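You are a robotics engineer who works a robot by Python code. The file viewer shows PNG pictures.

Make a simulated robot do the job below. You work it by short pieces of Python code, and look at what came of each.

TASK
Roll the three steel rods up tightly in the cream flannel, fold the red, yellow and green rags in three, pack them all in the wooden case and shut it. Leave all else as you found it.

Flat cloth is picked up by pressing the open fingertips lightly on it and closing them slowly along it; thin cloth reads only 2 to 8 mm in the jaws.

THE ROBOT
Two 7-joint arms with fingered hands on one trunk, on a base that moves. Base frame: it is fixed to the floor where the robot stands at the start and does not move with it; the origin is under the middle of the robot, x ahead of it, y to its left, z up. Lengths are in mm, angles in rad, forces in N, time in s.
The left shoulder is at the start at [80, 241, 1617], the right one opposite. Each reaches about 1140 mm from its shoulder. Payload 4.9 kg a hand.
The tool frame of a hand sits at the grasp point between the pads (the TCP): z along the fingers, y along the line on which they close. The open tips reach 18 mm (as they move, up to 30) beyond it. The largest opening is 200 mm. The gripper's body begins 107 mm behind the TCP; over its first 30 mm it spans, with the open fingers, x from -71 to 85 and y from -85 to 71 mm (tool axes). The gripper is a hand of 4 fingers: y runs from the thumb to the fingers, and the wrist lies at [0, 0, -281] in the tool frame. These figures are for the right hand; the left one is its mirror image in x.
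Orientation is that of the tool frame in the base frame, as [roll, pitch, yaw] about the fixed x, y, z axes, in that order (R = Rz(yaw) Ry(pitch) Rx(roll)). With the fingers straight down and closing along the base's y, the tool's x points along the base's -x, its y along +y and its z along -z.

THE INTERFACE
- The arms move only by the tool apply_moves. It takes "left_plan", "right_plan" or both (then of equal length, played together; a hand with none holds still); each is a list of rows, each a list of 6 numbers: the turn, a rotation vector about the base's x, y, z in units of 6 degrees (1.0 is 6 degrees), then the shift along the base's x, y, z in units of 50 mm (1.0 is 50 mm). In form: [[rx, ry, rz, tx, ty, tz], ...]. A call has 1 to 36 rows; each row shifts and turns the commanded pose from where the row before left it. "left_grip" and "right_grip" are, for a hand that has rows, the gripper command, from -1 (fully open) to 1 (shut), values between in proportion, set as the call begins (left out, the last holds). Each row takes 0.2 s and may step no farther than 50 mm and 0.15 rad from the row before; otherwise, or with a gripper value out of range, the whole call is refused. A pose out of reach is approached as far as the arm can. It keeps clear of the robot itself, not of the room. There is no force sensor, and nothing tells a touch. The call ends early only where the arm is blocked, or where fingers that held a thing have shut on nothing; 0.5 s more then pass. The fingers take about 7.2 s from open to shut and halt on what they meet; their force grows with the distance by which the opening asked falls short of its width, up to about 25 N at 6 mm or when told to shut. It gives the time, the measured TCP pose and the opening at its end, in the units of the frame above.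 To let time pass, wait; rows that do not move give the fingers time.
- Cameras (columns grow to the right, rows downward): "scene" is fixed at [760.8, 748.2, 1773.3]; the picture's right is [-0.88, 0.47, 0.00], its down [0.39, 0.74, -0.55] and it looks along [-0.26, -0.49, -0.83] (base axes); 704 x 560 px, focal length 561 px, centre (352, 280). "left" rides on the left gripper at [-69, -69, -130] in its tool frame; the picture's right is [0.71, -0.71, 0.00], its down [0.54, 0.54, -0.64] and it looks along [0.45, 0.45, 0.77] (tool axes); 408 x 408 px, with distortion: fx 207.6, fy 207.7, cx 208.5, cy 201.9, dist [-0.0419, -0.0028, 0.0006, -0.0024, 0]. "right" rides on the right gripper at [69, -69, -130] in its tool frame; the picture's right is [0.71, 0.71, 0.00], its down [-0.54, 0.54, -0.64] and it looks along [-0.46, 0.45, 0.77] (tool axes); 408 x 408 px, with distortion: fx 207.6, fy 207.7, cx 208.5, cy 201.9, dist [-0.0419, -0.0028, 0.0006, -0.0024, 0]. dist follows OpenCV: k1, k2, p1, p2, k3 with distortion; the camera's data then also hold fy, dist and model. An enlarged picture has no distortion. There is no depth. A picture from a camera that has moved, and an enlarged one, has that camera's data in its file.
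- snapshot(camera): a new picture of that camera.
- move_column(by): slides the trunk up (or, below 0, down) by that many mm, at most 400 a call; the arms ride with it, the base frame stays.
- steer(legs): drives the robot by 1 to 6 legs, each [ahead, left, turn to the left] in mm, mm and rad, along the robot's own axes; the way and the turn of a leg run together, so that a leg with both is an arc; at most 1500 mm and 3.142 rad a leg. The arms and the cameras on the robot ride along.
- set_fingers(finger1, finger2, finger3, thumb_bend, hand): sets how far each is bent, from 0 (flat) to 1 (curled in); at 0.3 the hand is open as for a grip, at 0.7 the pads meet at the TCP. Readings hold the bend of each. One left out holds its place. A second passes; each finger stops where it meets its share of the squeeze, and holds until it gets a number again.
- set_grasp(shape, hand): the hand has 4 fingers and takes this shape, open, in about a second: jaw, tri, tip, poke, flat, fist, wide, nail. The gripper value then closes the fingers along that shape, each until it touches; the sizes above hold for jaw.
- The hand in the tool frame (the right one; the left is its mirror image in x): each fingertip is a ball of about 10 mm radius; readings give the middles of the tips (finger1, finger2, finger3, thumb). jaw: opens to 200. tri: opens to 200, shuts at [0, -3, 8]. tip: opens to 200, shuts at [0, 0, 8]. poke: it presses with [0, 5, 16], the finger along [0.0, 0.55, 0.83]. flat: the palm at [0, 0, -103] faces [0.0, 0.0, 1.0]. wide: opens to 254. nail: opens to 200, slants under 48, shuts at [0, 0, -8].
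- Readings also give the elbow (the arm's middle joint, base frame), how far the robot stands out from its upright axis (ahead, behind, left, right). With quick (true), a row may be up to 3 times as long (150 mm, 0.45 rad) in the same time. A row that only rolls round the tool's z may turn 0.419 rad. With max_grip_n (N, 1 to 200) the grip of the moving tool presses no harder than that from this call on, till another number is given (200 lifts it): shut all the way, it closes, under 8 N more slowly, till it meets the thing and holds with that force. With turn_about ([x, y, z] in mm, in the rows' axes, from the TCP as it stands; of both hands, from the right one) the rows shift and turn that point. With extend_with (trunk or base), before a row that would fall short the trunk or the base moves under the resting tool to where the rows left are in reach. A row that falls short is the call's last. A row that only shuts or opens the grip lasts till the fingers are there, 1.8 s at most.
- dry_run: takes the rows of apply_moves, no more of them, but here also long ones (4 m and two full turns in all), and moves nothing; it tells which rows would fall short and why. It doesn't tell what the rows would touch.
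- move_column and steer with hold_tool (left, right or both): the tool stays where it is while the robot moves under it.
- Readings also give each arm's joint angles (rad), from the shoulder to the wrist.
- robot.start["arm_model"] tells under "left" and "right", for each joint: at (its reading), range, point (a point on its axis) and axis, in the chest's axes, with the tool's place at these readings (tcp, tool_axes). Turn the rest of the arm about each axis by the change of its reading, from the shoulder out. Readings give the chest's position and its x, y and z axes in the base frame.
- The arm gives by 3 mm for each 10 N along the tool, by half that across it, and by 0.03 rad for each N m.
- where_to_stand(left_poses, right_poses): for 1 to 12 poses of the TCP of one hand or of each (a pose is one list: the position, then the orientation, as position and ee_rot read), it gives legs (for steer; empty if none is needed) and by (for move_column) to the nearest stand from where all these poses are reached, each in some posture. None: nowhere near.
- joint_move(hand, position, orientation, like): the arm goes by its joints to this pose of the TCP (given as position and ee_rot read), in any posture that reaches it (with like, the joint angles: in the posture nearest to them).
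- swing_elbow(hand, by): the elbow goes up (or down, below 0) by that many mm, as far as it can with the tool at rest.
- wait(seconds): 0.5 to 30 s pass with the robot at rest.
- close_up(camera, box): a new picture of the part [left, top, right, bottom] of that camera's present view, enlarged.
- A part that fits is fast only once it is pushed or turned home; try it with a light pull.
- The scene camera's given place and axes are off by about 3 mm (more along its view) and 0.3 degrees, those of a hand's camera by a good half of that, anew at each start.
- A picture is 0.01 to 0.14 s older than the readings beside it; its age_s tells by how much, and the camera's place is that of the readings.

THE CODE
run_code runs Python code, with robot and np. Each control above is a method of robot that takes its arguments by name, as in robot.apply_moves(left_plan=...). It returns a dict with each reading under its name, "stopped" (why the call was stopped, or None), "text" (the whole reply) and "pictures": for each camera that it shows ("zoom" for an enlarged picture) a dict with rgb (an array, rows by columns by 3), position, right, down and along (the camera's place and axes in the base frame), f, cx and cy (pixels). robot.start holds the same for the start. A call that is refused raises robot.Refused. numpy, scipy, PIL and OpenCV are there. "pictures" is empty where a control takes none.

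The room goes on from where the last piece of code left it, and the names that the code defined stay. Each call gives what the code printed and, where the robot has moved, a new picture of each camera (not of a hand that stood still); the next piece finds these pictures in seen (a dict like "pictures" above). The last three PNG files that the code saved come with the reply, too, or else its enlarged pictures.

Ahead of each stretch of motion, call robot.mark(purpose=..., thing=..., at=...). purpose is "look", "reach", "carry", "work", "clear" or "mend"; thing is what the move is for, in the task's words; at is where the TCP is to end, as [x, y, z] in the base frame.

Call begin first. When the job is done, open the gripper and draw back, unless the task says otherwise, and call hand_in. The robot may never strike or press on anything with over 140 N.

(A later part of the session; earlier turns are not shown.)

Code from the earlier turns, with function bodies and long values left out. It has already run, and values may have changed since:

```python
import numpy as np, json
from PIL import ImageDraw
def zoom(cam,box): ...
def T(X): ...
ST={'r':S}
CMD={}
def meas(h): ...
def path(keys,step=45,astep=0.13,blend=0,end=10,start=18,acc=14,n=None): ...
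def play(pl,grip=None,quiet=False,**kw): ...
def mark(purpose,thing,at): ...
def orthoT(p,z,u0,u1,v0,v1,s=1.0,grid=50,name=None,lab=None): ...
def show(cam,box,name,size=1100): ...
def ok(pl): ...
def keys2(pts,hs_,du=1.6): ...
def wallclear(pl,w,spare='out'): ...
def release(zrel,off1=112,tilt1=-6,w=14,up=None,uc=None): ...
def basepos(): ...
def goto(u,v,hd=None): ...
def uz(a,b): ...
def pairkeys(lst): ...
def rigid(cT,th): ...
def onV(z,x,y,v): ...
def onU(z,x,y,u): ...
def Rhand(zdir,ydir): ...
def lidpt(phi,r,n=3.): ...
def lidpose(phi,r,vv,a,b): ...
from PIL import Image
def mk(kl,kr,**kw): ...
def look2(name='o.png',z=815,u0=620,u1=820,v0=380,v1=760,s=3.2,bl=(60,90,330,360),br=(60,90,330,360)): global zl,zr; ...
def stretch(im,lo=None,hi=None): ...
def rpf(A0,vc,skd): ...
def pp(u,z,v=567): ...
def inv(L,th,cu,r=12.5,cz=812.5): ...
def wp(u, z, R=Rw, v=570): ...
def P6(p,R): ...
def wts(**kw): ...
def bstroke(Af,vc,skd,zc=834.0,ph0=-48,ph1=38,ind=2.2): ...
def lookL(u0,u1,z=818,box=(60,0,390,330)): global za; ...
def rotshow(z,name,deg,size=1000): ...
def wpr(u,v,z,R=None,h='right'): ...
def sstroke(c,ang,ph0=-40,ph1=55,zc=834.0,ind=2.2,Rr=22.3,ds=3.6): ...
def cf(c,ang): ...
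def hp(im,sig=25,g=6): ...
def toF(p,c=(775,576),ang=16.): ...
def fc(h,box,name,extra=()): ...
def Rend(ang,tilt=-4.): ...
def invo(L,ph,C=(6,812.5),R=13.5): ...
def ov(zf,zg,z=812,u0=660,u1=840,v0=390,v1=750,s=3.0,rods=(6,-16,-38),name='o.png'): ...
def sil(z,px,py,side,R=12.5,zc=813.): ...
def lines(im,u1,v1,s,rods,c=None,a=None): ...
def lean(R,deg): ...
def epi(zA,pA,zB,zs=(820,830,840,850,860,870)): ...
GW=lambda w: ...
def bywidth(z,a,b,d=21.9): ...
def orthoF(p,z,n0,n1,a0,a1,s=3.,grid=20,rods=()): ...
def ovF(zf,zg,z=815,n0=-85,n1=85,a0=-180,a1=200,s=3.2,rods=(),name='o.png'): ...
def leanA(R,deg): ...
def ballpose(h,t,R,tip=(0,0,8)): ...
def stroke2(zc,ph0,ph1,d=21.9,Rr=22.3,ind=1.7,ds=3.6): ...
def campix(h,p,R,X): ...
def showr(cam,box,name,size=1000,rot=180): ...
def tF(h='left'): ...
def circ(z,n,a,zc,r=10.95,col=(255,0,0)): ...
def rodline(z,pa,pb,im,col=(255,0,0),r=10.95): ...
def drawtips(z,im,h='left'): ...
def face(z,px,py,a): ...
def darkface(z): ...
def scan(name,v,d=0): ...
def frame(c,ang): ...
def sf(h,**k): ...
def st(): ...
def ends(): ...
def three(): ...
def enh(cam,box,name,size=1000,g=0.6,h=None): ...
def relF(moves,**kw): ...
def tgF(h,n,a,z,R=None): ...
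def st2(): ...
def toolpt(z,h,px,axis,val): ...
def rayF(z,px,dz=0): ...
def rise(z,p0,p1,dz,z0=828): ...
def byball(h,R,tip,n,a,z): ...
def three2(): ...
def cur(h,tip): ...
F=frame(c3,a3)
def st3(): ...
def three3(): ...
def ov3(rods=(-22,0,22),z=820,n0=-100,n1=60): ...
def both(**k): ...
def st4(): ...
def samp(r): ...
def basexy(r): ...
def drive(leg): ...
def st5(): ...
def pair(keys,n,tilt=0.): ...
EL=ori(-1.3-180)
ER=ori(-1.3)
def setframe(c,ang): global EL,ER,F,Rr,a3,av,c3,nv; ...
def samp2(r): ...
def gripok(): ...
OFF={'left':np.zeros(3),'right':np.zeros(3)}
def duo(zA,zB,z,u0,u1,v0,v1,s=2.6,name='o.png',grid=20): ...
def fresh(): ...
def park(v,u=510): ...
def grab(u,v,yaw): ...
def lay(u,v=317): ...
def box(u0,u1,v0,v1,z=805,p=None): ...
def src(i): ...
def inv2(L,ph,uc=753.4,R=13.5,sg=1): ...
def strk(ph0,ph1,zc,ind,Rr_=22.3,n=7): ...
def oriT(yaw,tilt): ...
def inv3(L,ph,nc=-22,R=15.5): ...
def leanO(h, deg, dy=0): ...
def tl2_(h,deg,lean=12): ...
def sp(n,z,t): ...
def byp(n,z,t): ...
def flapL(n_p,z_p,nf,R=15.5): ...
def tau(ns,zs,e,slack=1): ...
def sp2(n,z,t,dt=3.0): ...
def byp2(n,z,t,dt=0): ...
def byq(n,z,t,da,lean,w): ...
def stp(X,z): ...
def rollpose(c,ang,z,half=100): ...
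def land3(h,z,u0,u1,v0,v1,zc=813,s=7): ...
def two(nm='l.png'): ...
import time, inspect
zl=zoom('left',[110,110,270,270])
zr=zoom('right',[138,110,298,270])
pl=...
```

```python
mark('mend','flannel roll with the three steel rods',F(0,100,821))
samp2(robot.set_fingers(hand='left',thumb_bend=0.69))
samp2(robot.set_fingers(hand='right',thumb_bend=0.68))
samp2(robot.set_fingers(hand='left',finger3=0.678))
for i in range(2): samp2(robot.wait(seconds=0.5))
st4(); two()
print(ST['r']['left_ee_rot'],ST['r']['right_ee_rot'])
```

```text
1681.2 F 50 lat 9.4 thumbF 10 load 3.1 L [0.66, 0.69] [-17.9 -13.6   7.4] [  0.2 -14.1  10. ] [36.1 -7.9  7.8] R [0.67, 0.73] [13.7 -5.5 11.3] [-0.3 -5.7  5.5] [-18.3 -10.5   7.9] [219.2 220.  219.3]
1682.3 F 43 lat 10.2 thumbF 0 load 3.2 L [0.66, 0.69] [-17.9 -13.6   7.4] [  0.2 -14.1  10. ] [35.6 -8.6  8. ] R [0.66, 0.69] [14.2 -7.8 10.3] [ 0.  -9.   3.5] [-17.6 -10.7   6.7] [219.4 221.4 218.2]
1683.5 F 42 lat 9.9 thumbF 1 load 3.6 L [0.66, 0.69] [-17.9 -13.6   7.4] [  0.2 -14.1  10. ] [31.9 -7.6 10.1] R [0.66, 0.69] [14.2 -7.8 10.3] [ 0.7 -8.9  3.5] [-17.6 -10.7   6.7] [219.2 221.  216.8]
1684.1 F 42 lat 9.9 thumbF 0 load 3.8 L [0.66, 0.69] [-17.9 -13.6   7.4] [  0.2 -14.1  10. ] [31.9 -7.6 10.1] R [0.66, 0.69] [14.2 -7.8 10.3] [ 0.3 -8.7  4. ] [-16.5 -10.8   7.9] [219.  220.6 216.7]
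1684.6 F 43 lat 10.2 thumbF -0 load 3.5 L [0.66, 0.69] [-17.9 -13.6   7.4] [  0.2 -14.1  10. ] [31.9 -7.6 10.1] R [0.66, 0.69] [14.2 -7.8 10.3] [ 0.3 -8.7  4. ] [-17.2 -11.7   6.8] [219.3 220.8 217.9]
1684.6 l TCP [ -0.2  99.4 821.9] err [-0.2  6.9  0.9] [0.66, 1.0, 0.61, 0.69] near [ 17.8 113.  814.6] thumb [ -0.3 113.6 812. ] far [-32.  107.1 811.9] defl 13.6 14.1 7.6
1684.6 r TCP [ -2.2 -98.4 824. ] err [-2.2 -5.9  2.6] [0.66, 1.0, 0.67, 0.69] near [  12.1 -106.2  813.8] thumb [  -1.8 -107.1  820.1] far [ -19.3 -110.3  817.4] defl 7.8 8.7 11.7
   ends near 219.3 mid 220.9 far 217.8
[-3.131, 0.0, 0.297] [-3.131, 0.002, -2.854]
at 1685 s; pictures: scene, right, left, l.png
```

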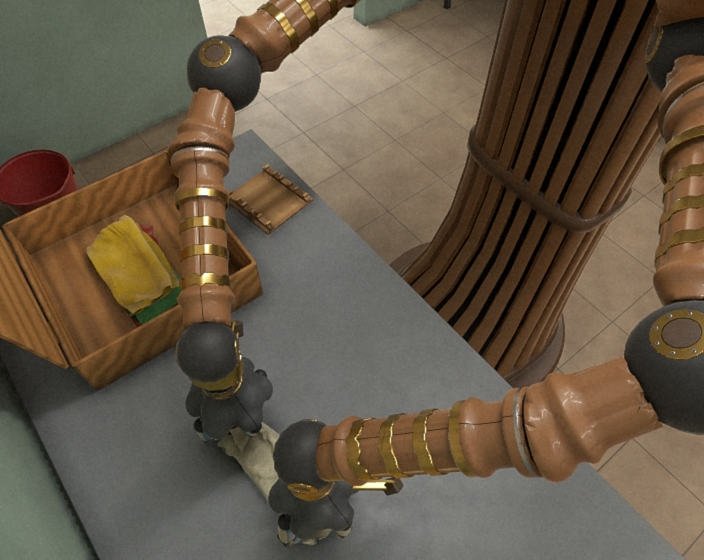

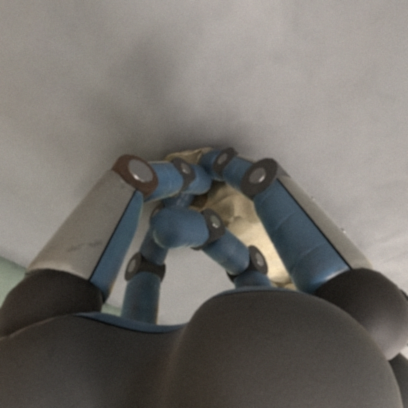

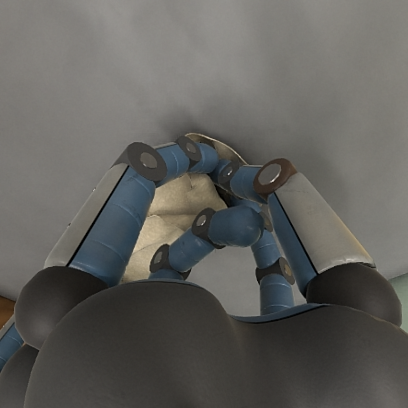

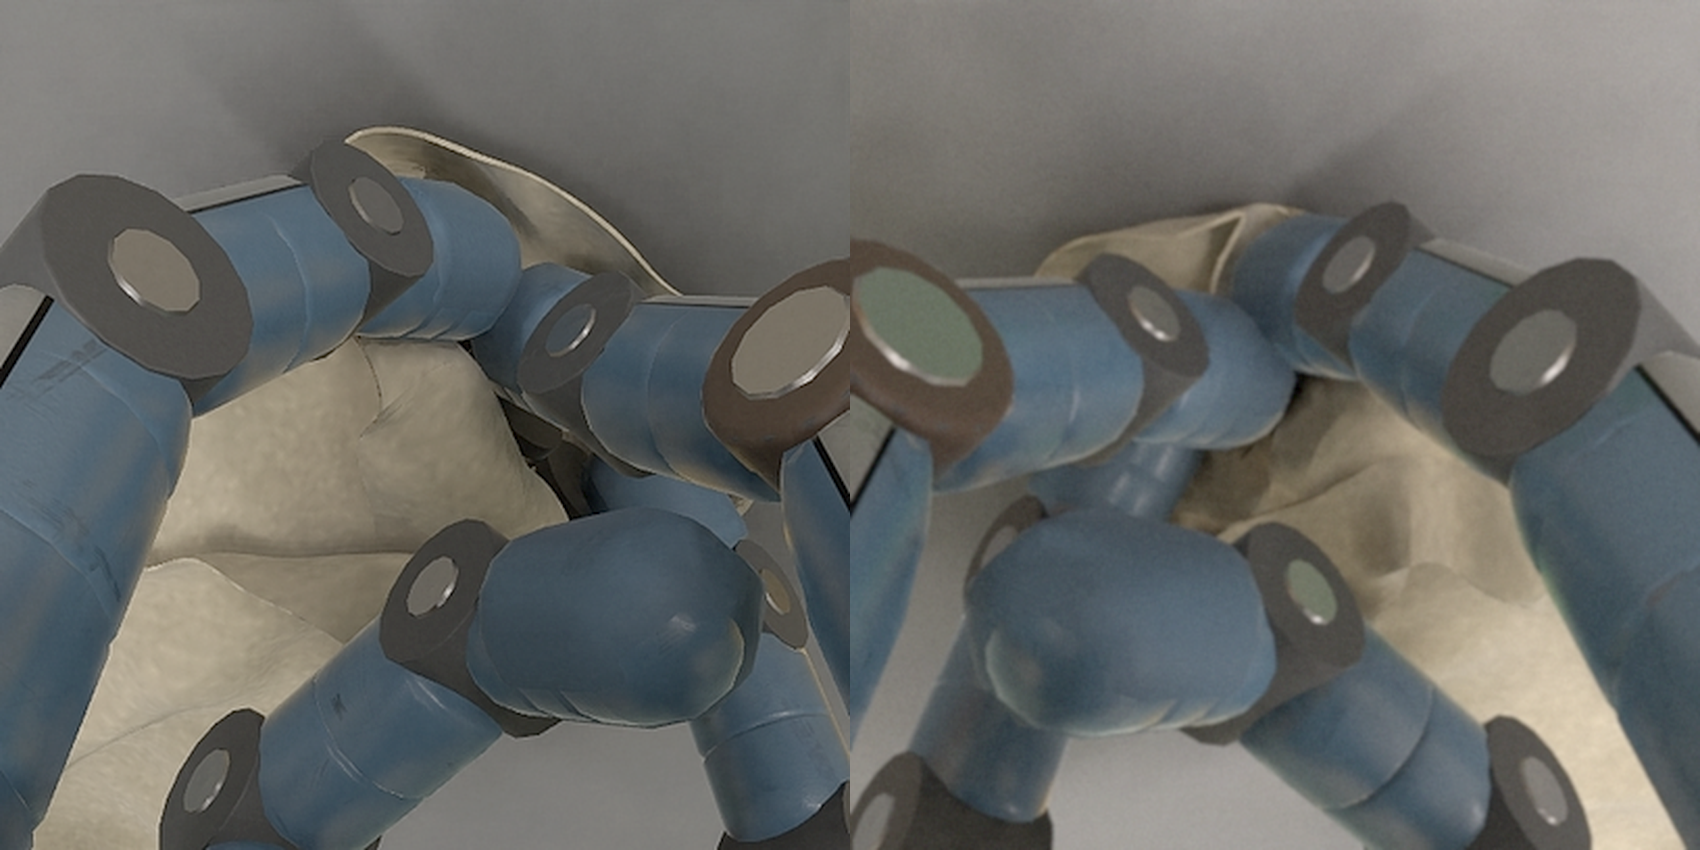

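```python
mark('mend','flannel roll with the three steel rods',F(0,135,826))
r=play(relF({'left':[(0,16,0.5)],'right':[(0,-16,0.5)]},n=3),quiet=True); st4()
both(finger1=0.644,finger3=0.644,thumb_bend=0.67); st4()
r=play(relF({'left':[(0,22,5)],'right':[(0,-22,5)]},n=3),quiet=True); st4()
zl=zoom('left',[100,110,270,280]); zr=zoom('right',[138,110,308,280])
Image.fromarray(np.hstack([np.array(Image.fromarray(z['rgb']).resize((850,850),Image.LANCZOS)) for z in (zl,zr)])).point(lambda x:int(255*(x/255)**0.7)).save('l.png')
Image.fromarray(np.hstack([land3('left',zl,750,880,370,480),land3('right',zr,765,895,165,275)])).save('o.png')
show('scene',[190,370,330,510],'s.png',950)
```

```text
1685.8 l TCP [  0.1 109.7 822. ] err [0.1 1.2 0.5] [0.67, 1.0, 0.62, 0.69] near [ 18.1 111.6 813.8] thumb [ -0.3 122.4 812.6] far [-28.1 108.2 812.6] defl 1.9 12.7 -1.4
1685.8 r TCP [  -1.  -109.6  823.7] err [-1.  -1.1  1.8] [0.67, 1.0, 0.68, 0.69] near [  11.6 -109.   813. ] thumb [  -1.2 -117.9  821.9] far [ -17.  -107.7  816.7] defl -0.6 8.3 -2.0
   ends near 220.7 mid 240.5 far 216.2
1688.6 l TCP [  0.2 108.7 822. ] err [0.2 0.2 0.5] [0.64, 1.0, 0.64, 0.67] near [ 23.6 108.7 814.4] thumb [  0.  125.3 813.6] far [-21.6 104.3 812.2] defl -0.0 16.6 -4.4
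1688.6 r TCP [  -1.2 -108.6  824. ] err [-1.2 -0.1  2.1] [0.64, 1.0, 0.64, 0.67] near [  23.5 -108.3  816.2] thumb [  -0.8 -125.1  815.8] far [ -25.7 -106.9  816. ] defl -0.2 16.5 -1.9
   ends near 217.0 mid 250.4 far 211.3
1689.8 l TCP [ -0.1 130.4 826.4] err [-0.1 -0.1 -0.1] [0.64, 1.0, 0.64, 0.67] near [ 23.3 130.5 818.8] thumb [ -0.3 147.  818. ] far [-24.5 129.7 818.5] defl -0.0 16.6 -0.7
1689.8 r TCP [  -0.9 -130.8  827.5] err [-0.9 -0.3  0.6] [0.64, 1.0, 0.64, 0.67] near [  23.8 -130.6  819.8] thumb [  -0.6 -147.3  819.3] far [ -24.1 -131.3  819.7] defl -0.2 16.5 0.4
   ends near 261.1 mid 294.3 far 261.0
at 1690 s; pictures: scene, right, left, l.png, o.png, s.png
```

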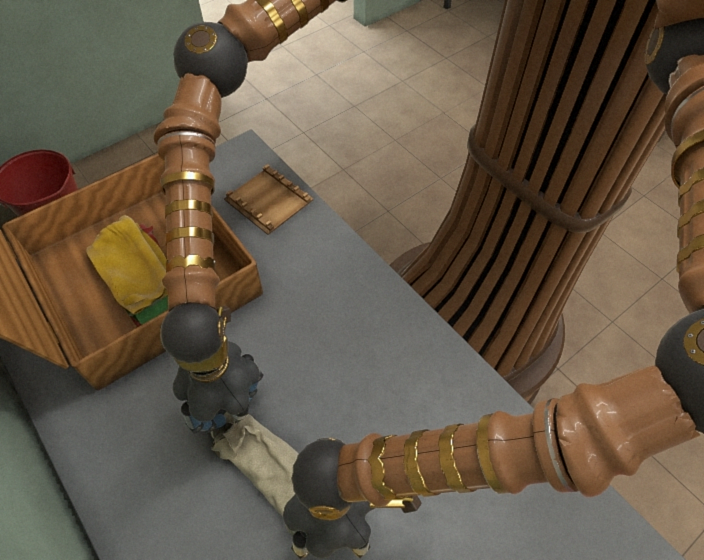

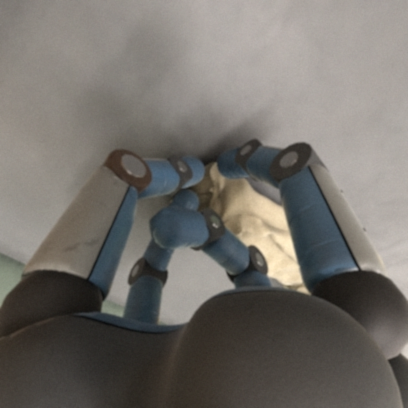

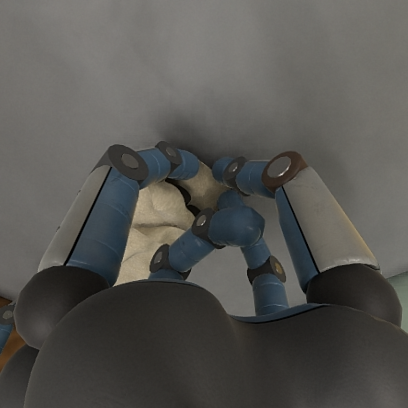

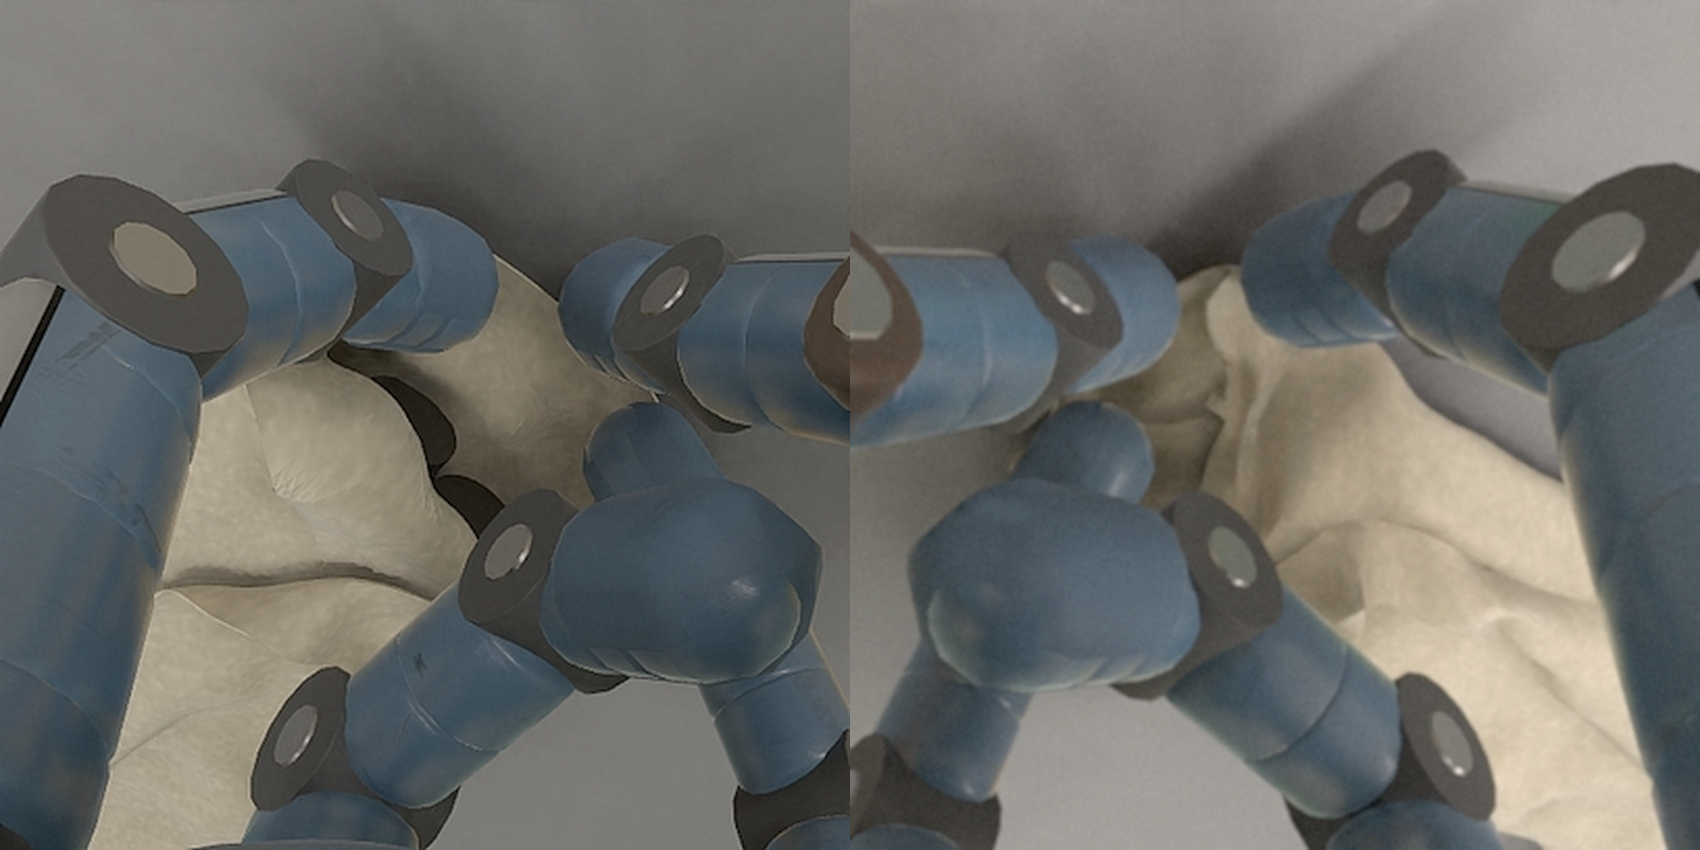

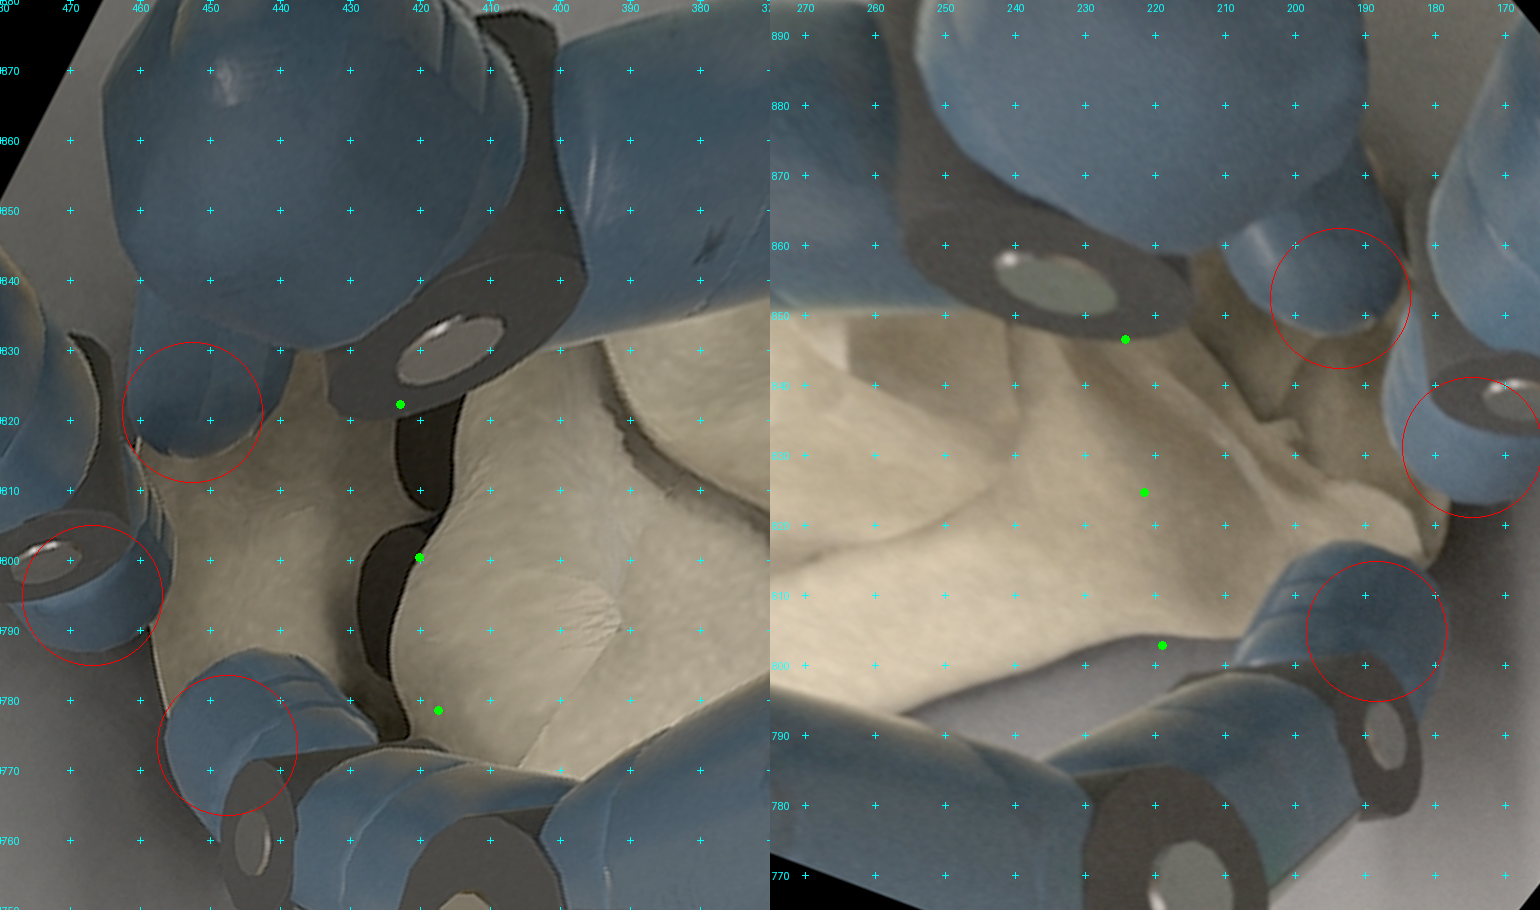

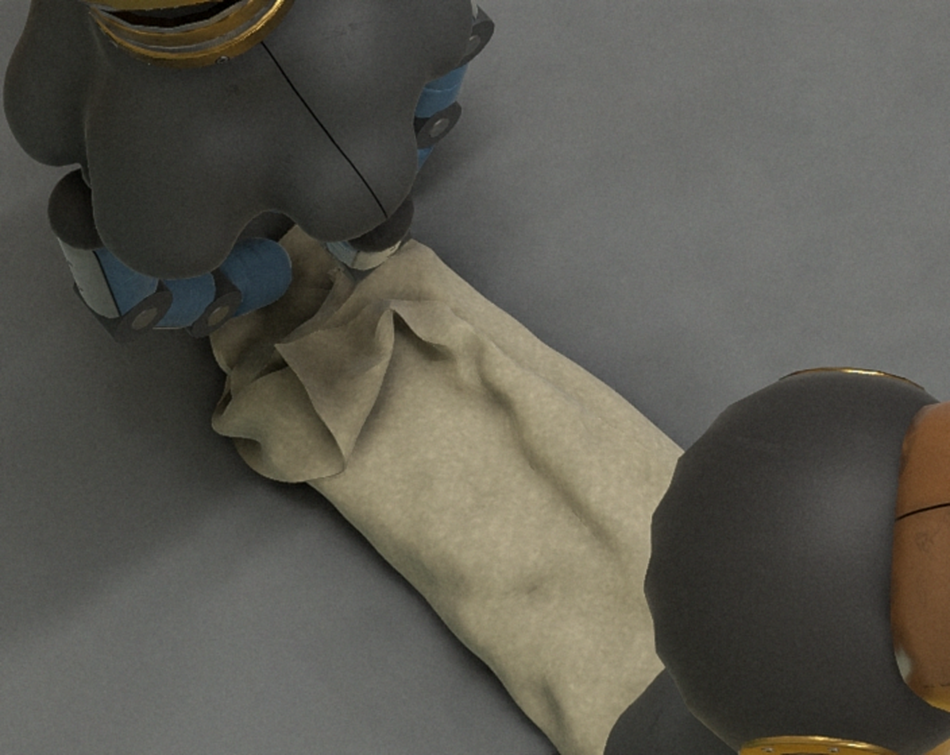

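```python
mark('look','flannel roll with the three steel rods',F(0,170,860))
pl=path({'left':[tgF('left',5,140,845),tgF('left',10,170,860)],'right':[tgF('right',-3,-140,847),tgF('right',-8,-170,860)]},blend=5)
if ok(pl): play(pl,quiet=True); fresh(); st4()
zl=zoom('left',[90,130,260,300]); zr=zoom('right',[148,130,318,300])
Image.fromarray(np.hstack([np.array(Image.fromarray(z['rgb']).resize((850,850),Image.LANCZOS)) for z in (zl,zr)])).point(lambda x:int(255*(x/255)**0.7)).save('l.png')
Image.fromarray(np.hstack([land3('left',zl,740,870,350,460),land3('right',zr,765,895,175,285)])).save('o.png')
show('scene',[190,385,330,525],'s.png',950)
```

```text
1691.0 l TCP [ 10.3 169.8 860.7] err [0. 0. 0.] [0.64, 1.0, 0.64, 0.67] near [ 33.7 169.9 853.1] thumb [ 10.  186.5 852.3] far [-14.1 169.1 852.8] defl -0.0 16.6 -0.7
1691.0 r TCP [  -8.2 -170.   860.8] err [0. 0. 0.] [0.64, 1.0, 0.64, 0.67] near [  16.5 -169.8  853.1] thumb [  -7.9 -186.5  852.6] far [ -31.4 -170.5  853. ] defl -0.2 16.5 0.4
   ends near 340.1 mid 373.4 far 340.0
at 1691 s; pictures: scene, right, left, l.png, o.png, s.png
```

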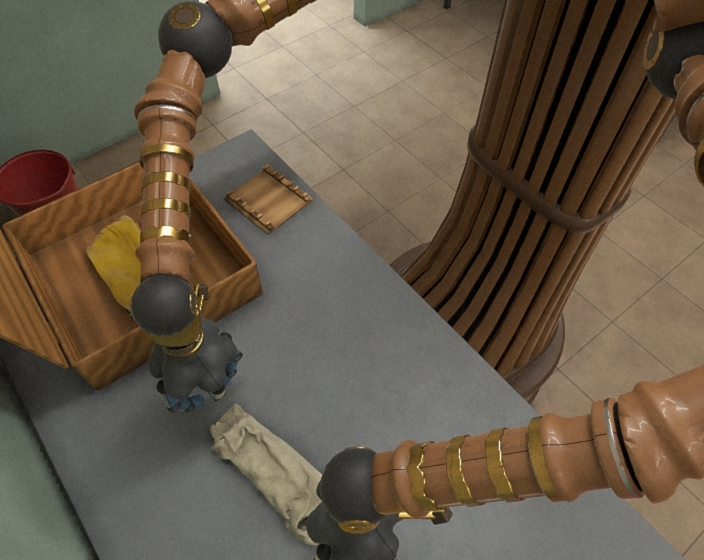

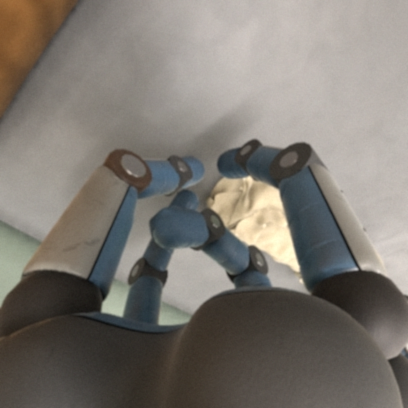

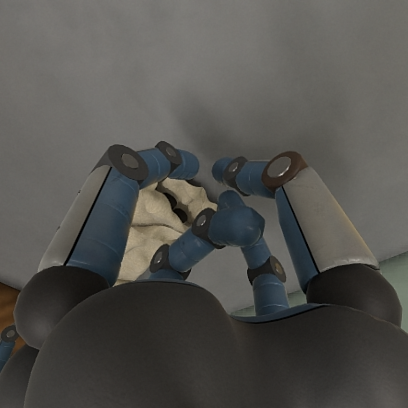

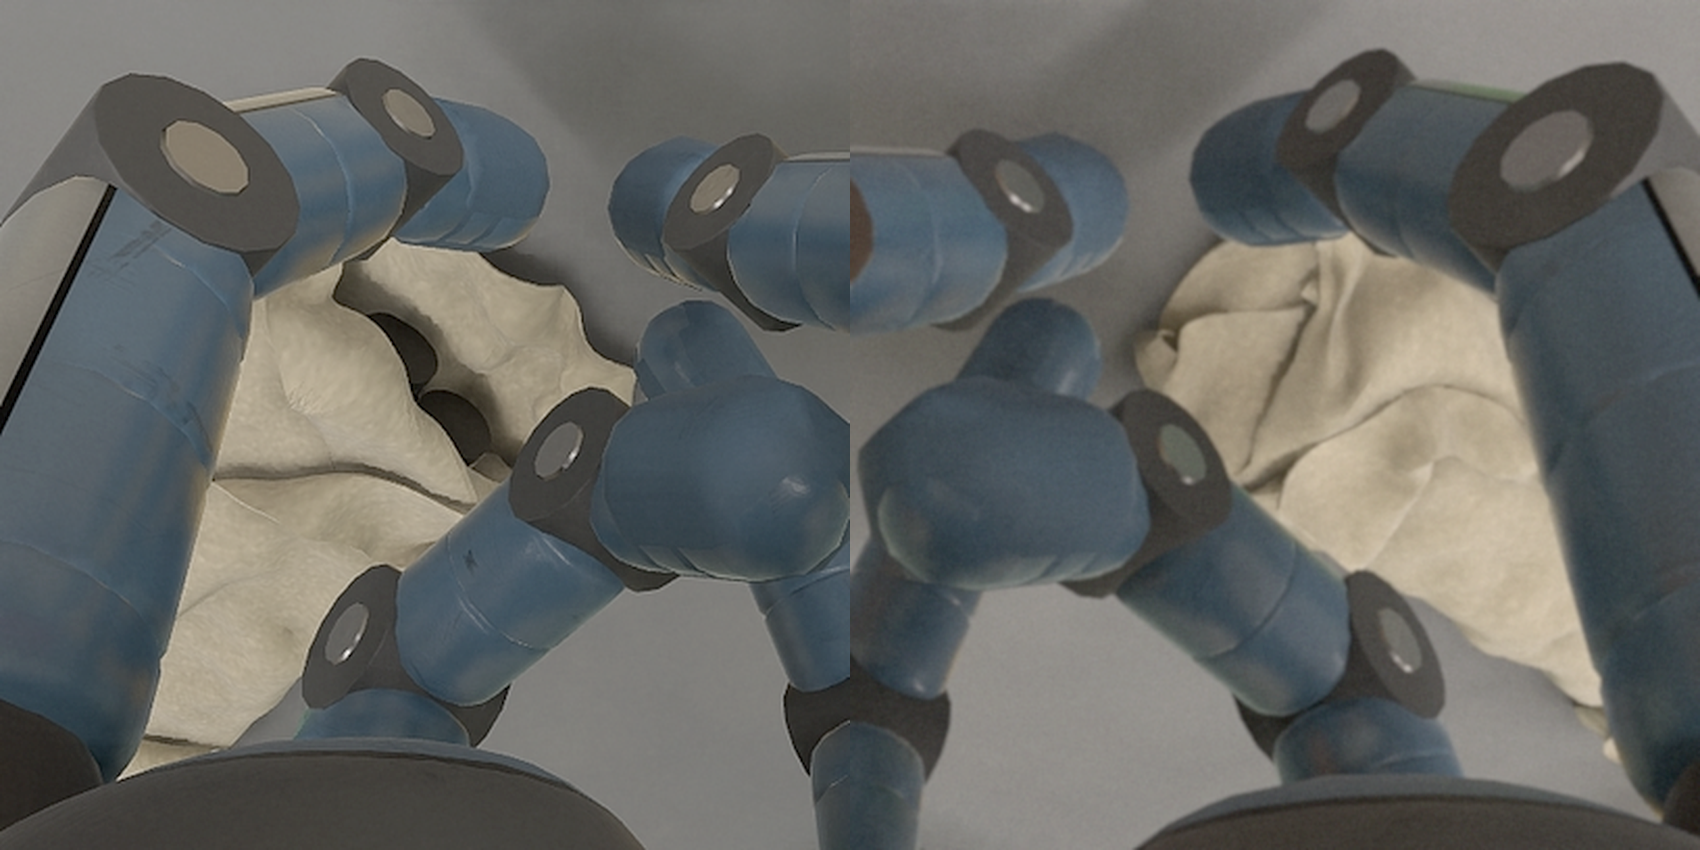

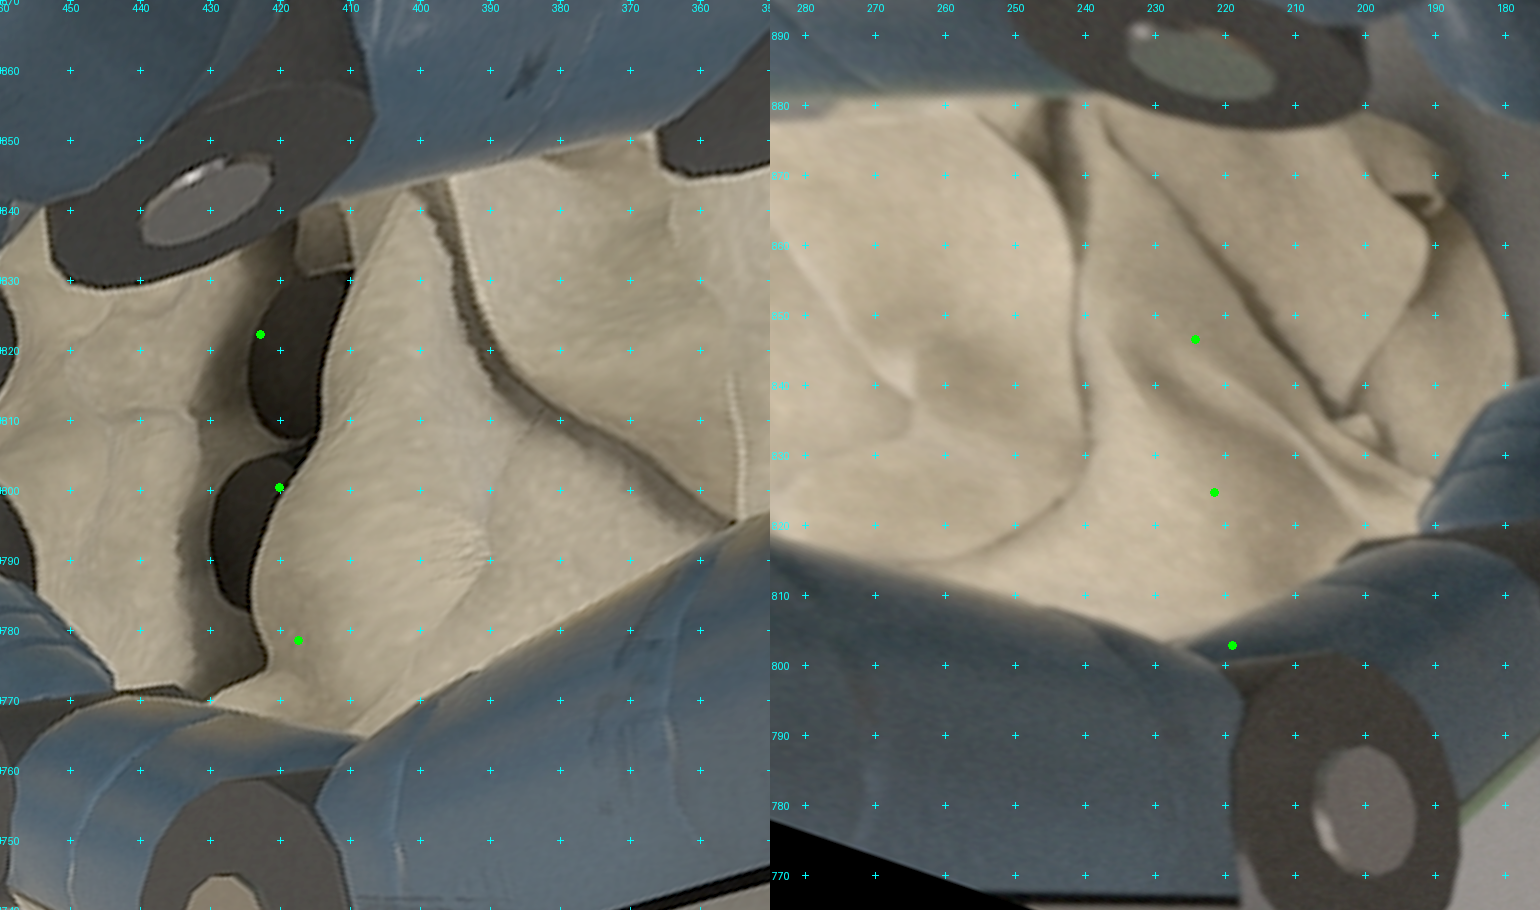

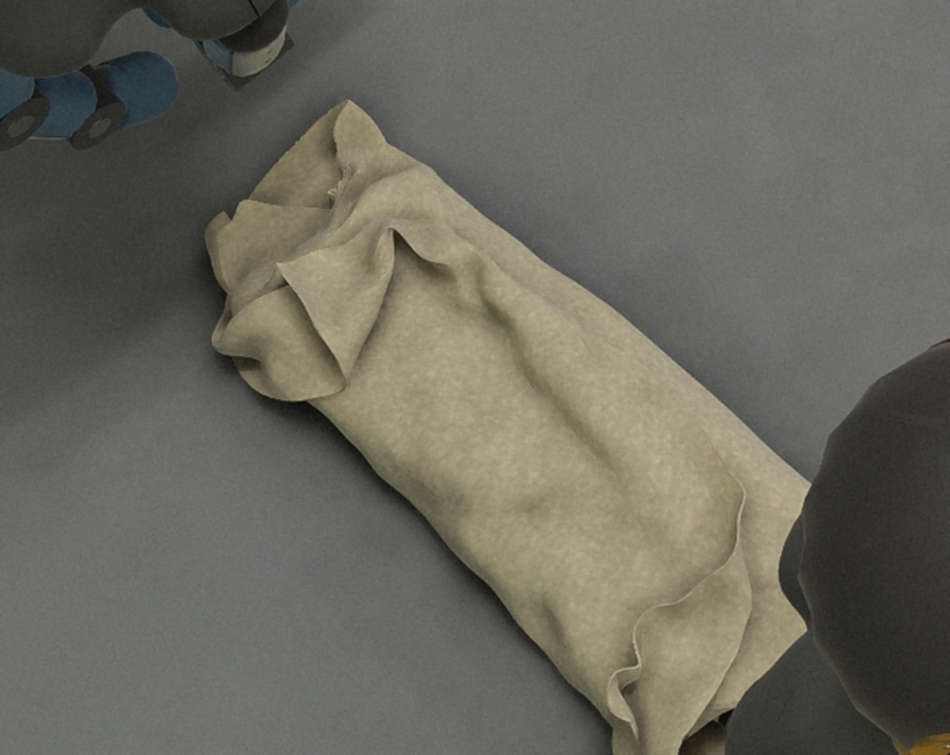

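```python
zs=zoom('scene',[195,385,345,560])
im=orthoT(zs,815,730,920,150,480,s=5,grid=10); dr=ImageDraw.Draw(im)
for n in (-22,0,22):
    p0=F(n,100,0);p1=F(n,-100,0); dr.line([((480-p0[1])*5,(920-p0[0])*5),((480-p1[1])*5,(920-p1[0])*5)],fill=(0,255,0))
im.save('o.png')
zl=zoom('left',[140,160,230,250]); zr=zoom('right',[190,160,300,270])
Image.fromarray(np.hstack([np.array(Image.fromarray(z['rgb']).resize((850,850),Image.LANCZOS)) for z in (zl,zr)])).point(lambda x:int(255*(x/255)**0.9)).save('l.png')
print(T(zs['position']),T(zl['position']),T(zr['position']))
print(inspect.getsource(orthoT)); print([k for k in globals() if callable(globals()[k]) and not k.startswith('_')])
```

```text
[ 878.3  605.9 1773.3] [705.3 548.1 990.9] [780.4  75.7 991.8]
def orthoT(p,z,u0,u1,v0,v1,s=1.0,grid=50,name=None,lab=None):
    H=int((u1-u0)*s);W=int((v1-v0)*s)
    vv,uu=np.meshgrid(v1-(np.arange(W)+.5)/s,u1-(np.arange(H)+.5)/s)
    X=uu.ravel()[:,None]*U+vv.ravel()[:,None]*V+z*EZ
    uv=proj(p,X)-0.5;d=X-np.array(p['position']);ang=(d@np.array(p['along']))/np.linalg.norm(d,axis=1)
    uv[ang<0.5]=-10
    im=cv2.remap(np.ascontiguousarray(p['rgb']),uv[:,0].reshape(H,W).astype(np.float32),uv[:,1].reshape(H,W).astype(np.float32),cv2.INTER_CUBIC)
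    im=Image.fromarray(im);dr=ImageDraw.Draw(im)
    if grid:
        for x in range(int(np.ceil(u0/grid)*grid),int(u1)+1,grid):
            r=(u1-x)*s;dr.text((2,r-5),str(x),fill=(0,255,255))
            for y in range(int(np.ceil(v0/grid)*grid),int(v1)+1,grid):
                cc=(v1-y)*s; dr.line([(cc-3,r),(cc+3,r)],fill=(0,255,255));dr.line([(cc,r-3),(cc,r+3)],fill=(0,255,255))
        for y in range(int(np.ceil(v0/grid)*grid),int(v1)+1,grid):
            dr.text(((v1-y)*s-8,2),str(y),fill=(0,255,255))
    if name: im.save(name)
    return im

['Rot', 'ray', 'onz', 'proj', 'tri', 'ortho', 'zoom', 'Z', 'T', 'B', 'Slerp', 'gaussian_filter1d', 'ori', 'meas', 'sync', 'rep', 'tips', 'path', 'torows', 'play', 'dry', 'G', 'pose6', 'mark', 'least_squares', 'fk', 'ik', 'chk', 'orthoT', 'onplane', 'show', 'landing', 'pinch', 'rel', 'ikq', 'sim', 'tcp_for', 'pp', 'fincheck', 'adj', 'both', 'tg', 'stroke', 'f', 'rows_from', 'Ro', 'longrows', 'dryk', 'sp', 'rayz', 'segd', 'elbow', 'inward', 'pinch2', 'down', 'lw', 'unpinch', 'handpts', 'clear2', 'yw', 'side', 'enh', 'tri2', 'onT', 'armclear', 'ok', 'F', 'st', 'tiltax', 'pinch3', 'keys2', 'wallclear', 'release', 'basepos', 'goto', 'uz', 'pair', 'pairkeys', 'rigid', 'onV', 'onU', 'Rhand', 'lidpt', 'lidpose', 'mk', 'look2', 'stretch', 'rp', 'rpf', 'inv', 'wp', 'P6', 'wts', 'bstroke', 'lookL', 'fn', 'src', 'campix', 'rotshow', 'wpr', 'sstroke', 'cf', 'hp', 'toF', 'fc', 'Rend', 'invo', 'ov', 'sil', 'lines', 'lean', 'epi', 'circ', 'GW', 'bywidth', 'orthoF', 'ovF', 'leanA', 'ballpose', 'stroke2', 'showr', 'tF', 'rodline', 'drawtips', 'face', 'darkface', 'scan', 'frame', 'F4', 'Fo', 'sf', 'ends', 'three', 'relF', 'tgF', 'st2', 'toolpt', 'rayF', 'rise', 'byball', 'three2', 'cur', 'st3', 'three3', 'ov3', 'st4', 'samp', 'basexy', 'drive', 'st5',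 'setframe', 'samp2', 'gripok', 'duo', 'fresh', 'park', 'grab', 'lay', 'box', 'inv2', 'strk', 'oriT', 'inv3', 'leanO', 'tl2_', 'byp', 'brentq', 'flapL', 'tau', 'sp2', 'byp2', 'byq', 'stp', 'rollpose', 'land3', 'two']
at 1691 s; pictures: o.png, l.png
```

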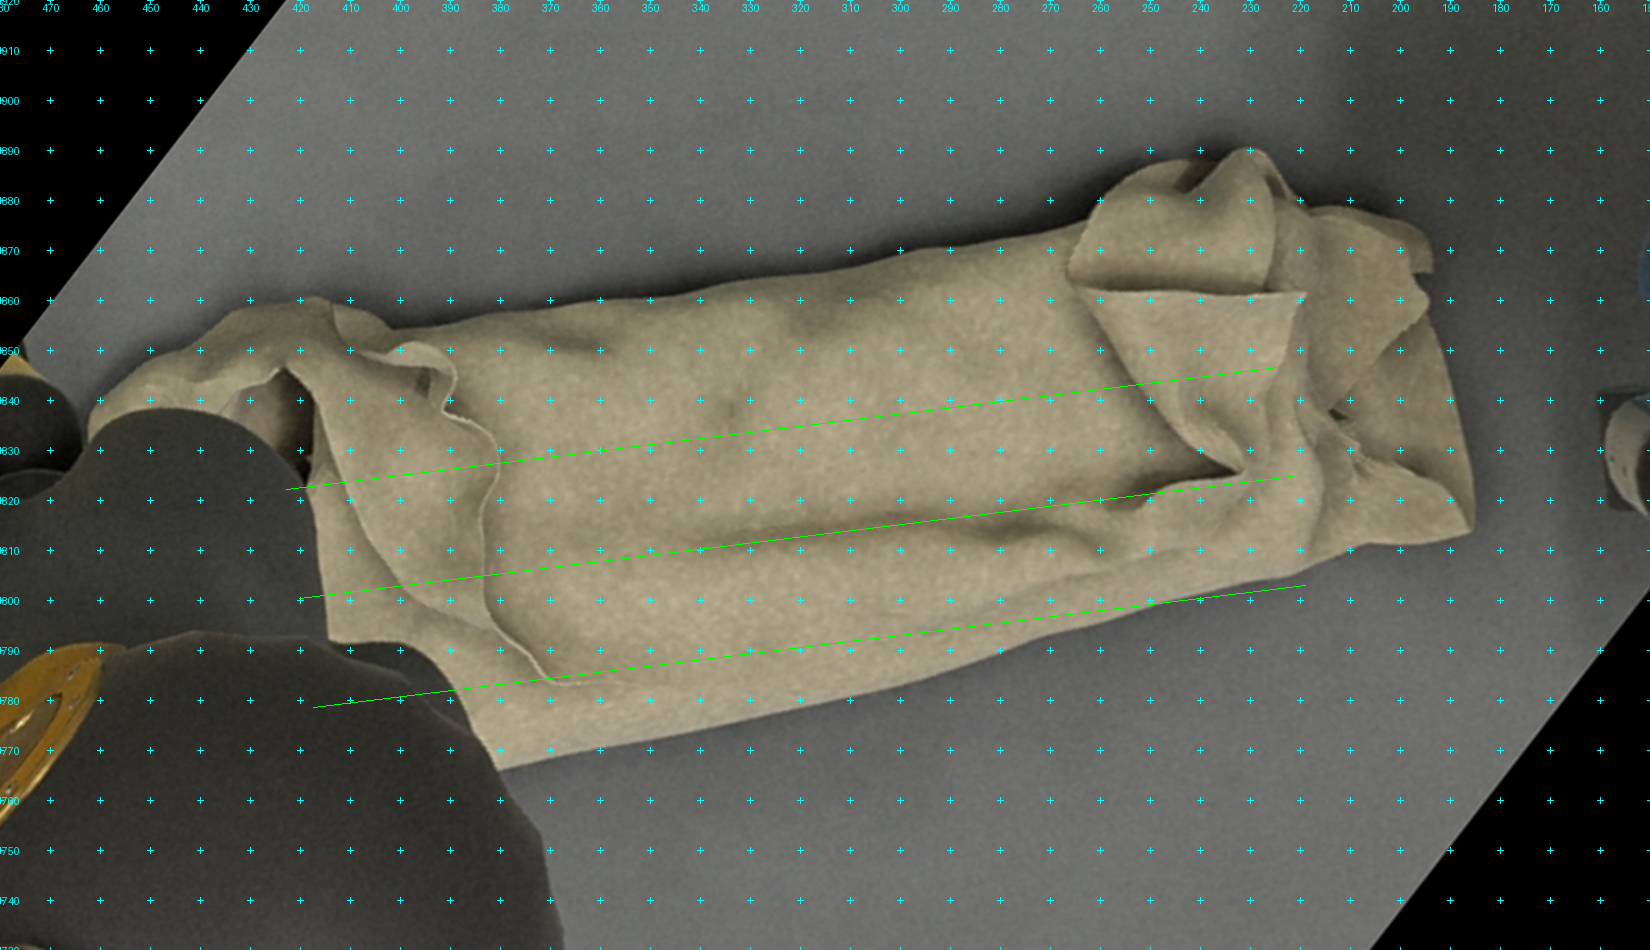

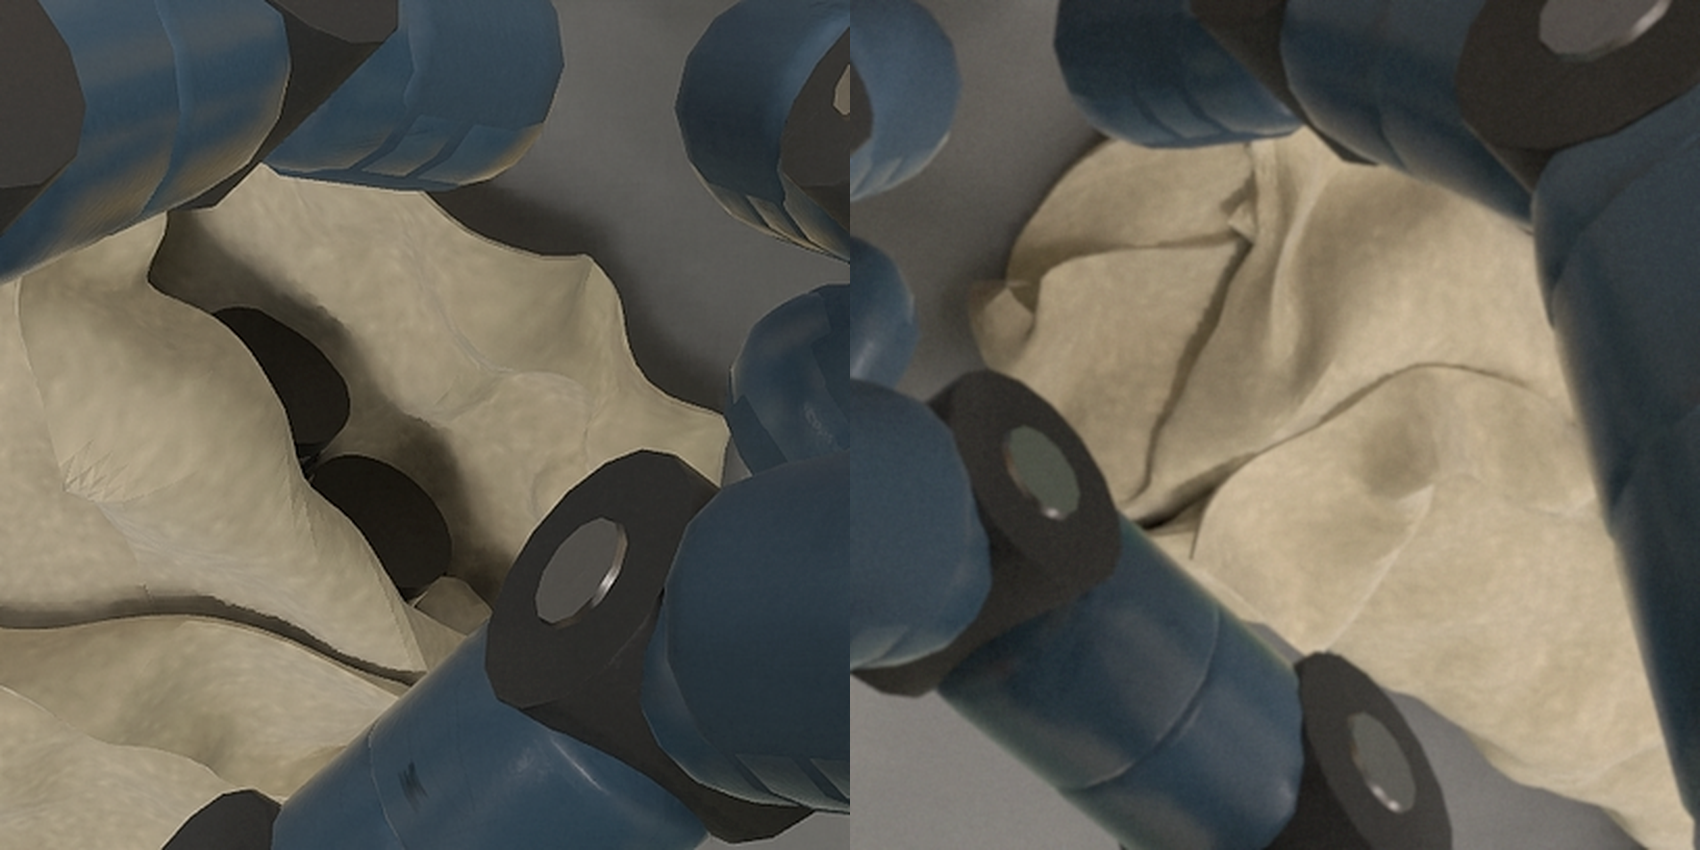

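```python
setframe((818.0,324.8),-13.7)
ST['r']=robot.set_fingers(hand='left',finger1=0.525,finger3=0.455,thumb_bend=0.575)
ST['r']=robot.set_fingers(hand='right',finger1=0.525,finger3=0.485,thumb_bend=0.575)
print(ST['r']['left_fingertips'],ST['r']['right_fingertips'])
pl=path({'left':[tgF('left',0,79,866,EL),tgF('left',0,79,852,EL)],'right':[tgF('right',0,-87,866,ER),tgF('right',0,-87,852,ER)]},blend=5,step=30)
mark('mend','flannel roll with the three steel rods',F(0,79,823))
if ok(pl): play(pl,quiet=True,max_grip_n=8); fresh(); st4()
zl=zoom('left',[70,90,300,320]); zr=zoom('right',[108,90,338,320])
Image.fromarray(np.hstack([land3('left',zl,720,890,350,460),land3('right',zr,760,930,185,295)])).save('o.png')
```

```text
[[-54.3, 0.2, 7.9], [0.7, -25.5, -57.1], [71.8, 0.5, 7.4], [0.8, -42.5, 7.9]] [[43.3, 0.1, 8.9], [0.8, -26.5, -56.4], [-42.6, -0.2, 7.7], [0.3, -42.1, 7.6]]
1695.0 l TCP [  0.4  79.3 851. ] err [0. 0. 0.] [0.52, 1.0, 0.45, 0.57] near [ 54.7  79.1 843.2] thumb [ -0.4 121.8 843.3] far [-71.4  78.8 843.5] defl -0.2 42.5 -0.5
1695.0 r TCP [ -0.6 -86.4 851.2] err [0. 0. 0.] [0.52, 1.0, 0.49, 0.57] near [ 54.4 -86.3 842.7] thumb [  -0.8 -128.2  841.9] far [-63.  -86.5 843.2] defl -0.1 41.8 0.1
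   ends near 165.4 mid 250.0 far 165.5
at 1695 s; pictures: scene, right, left, o.png
```

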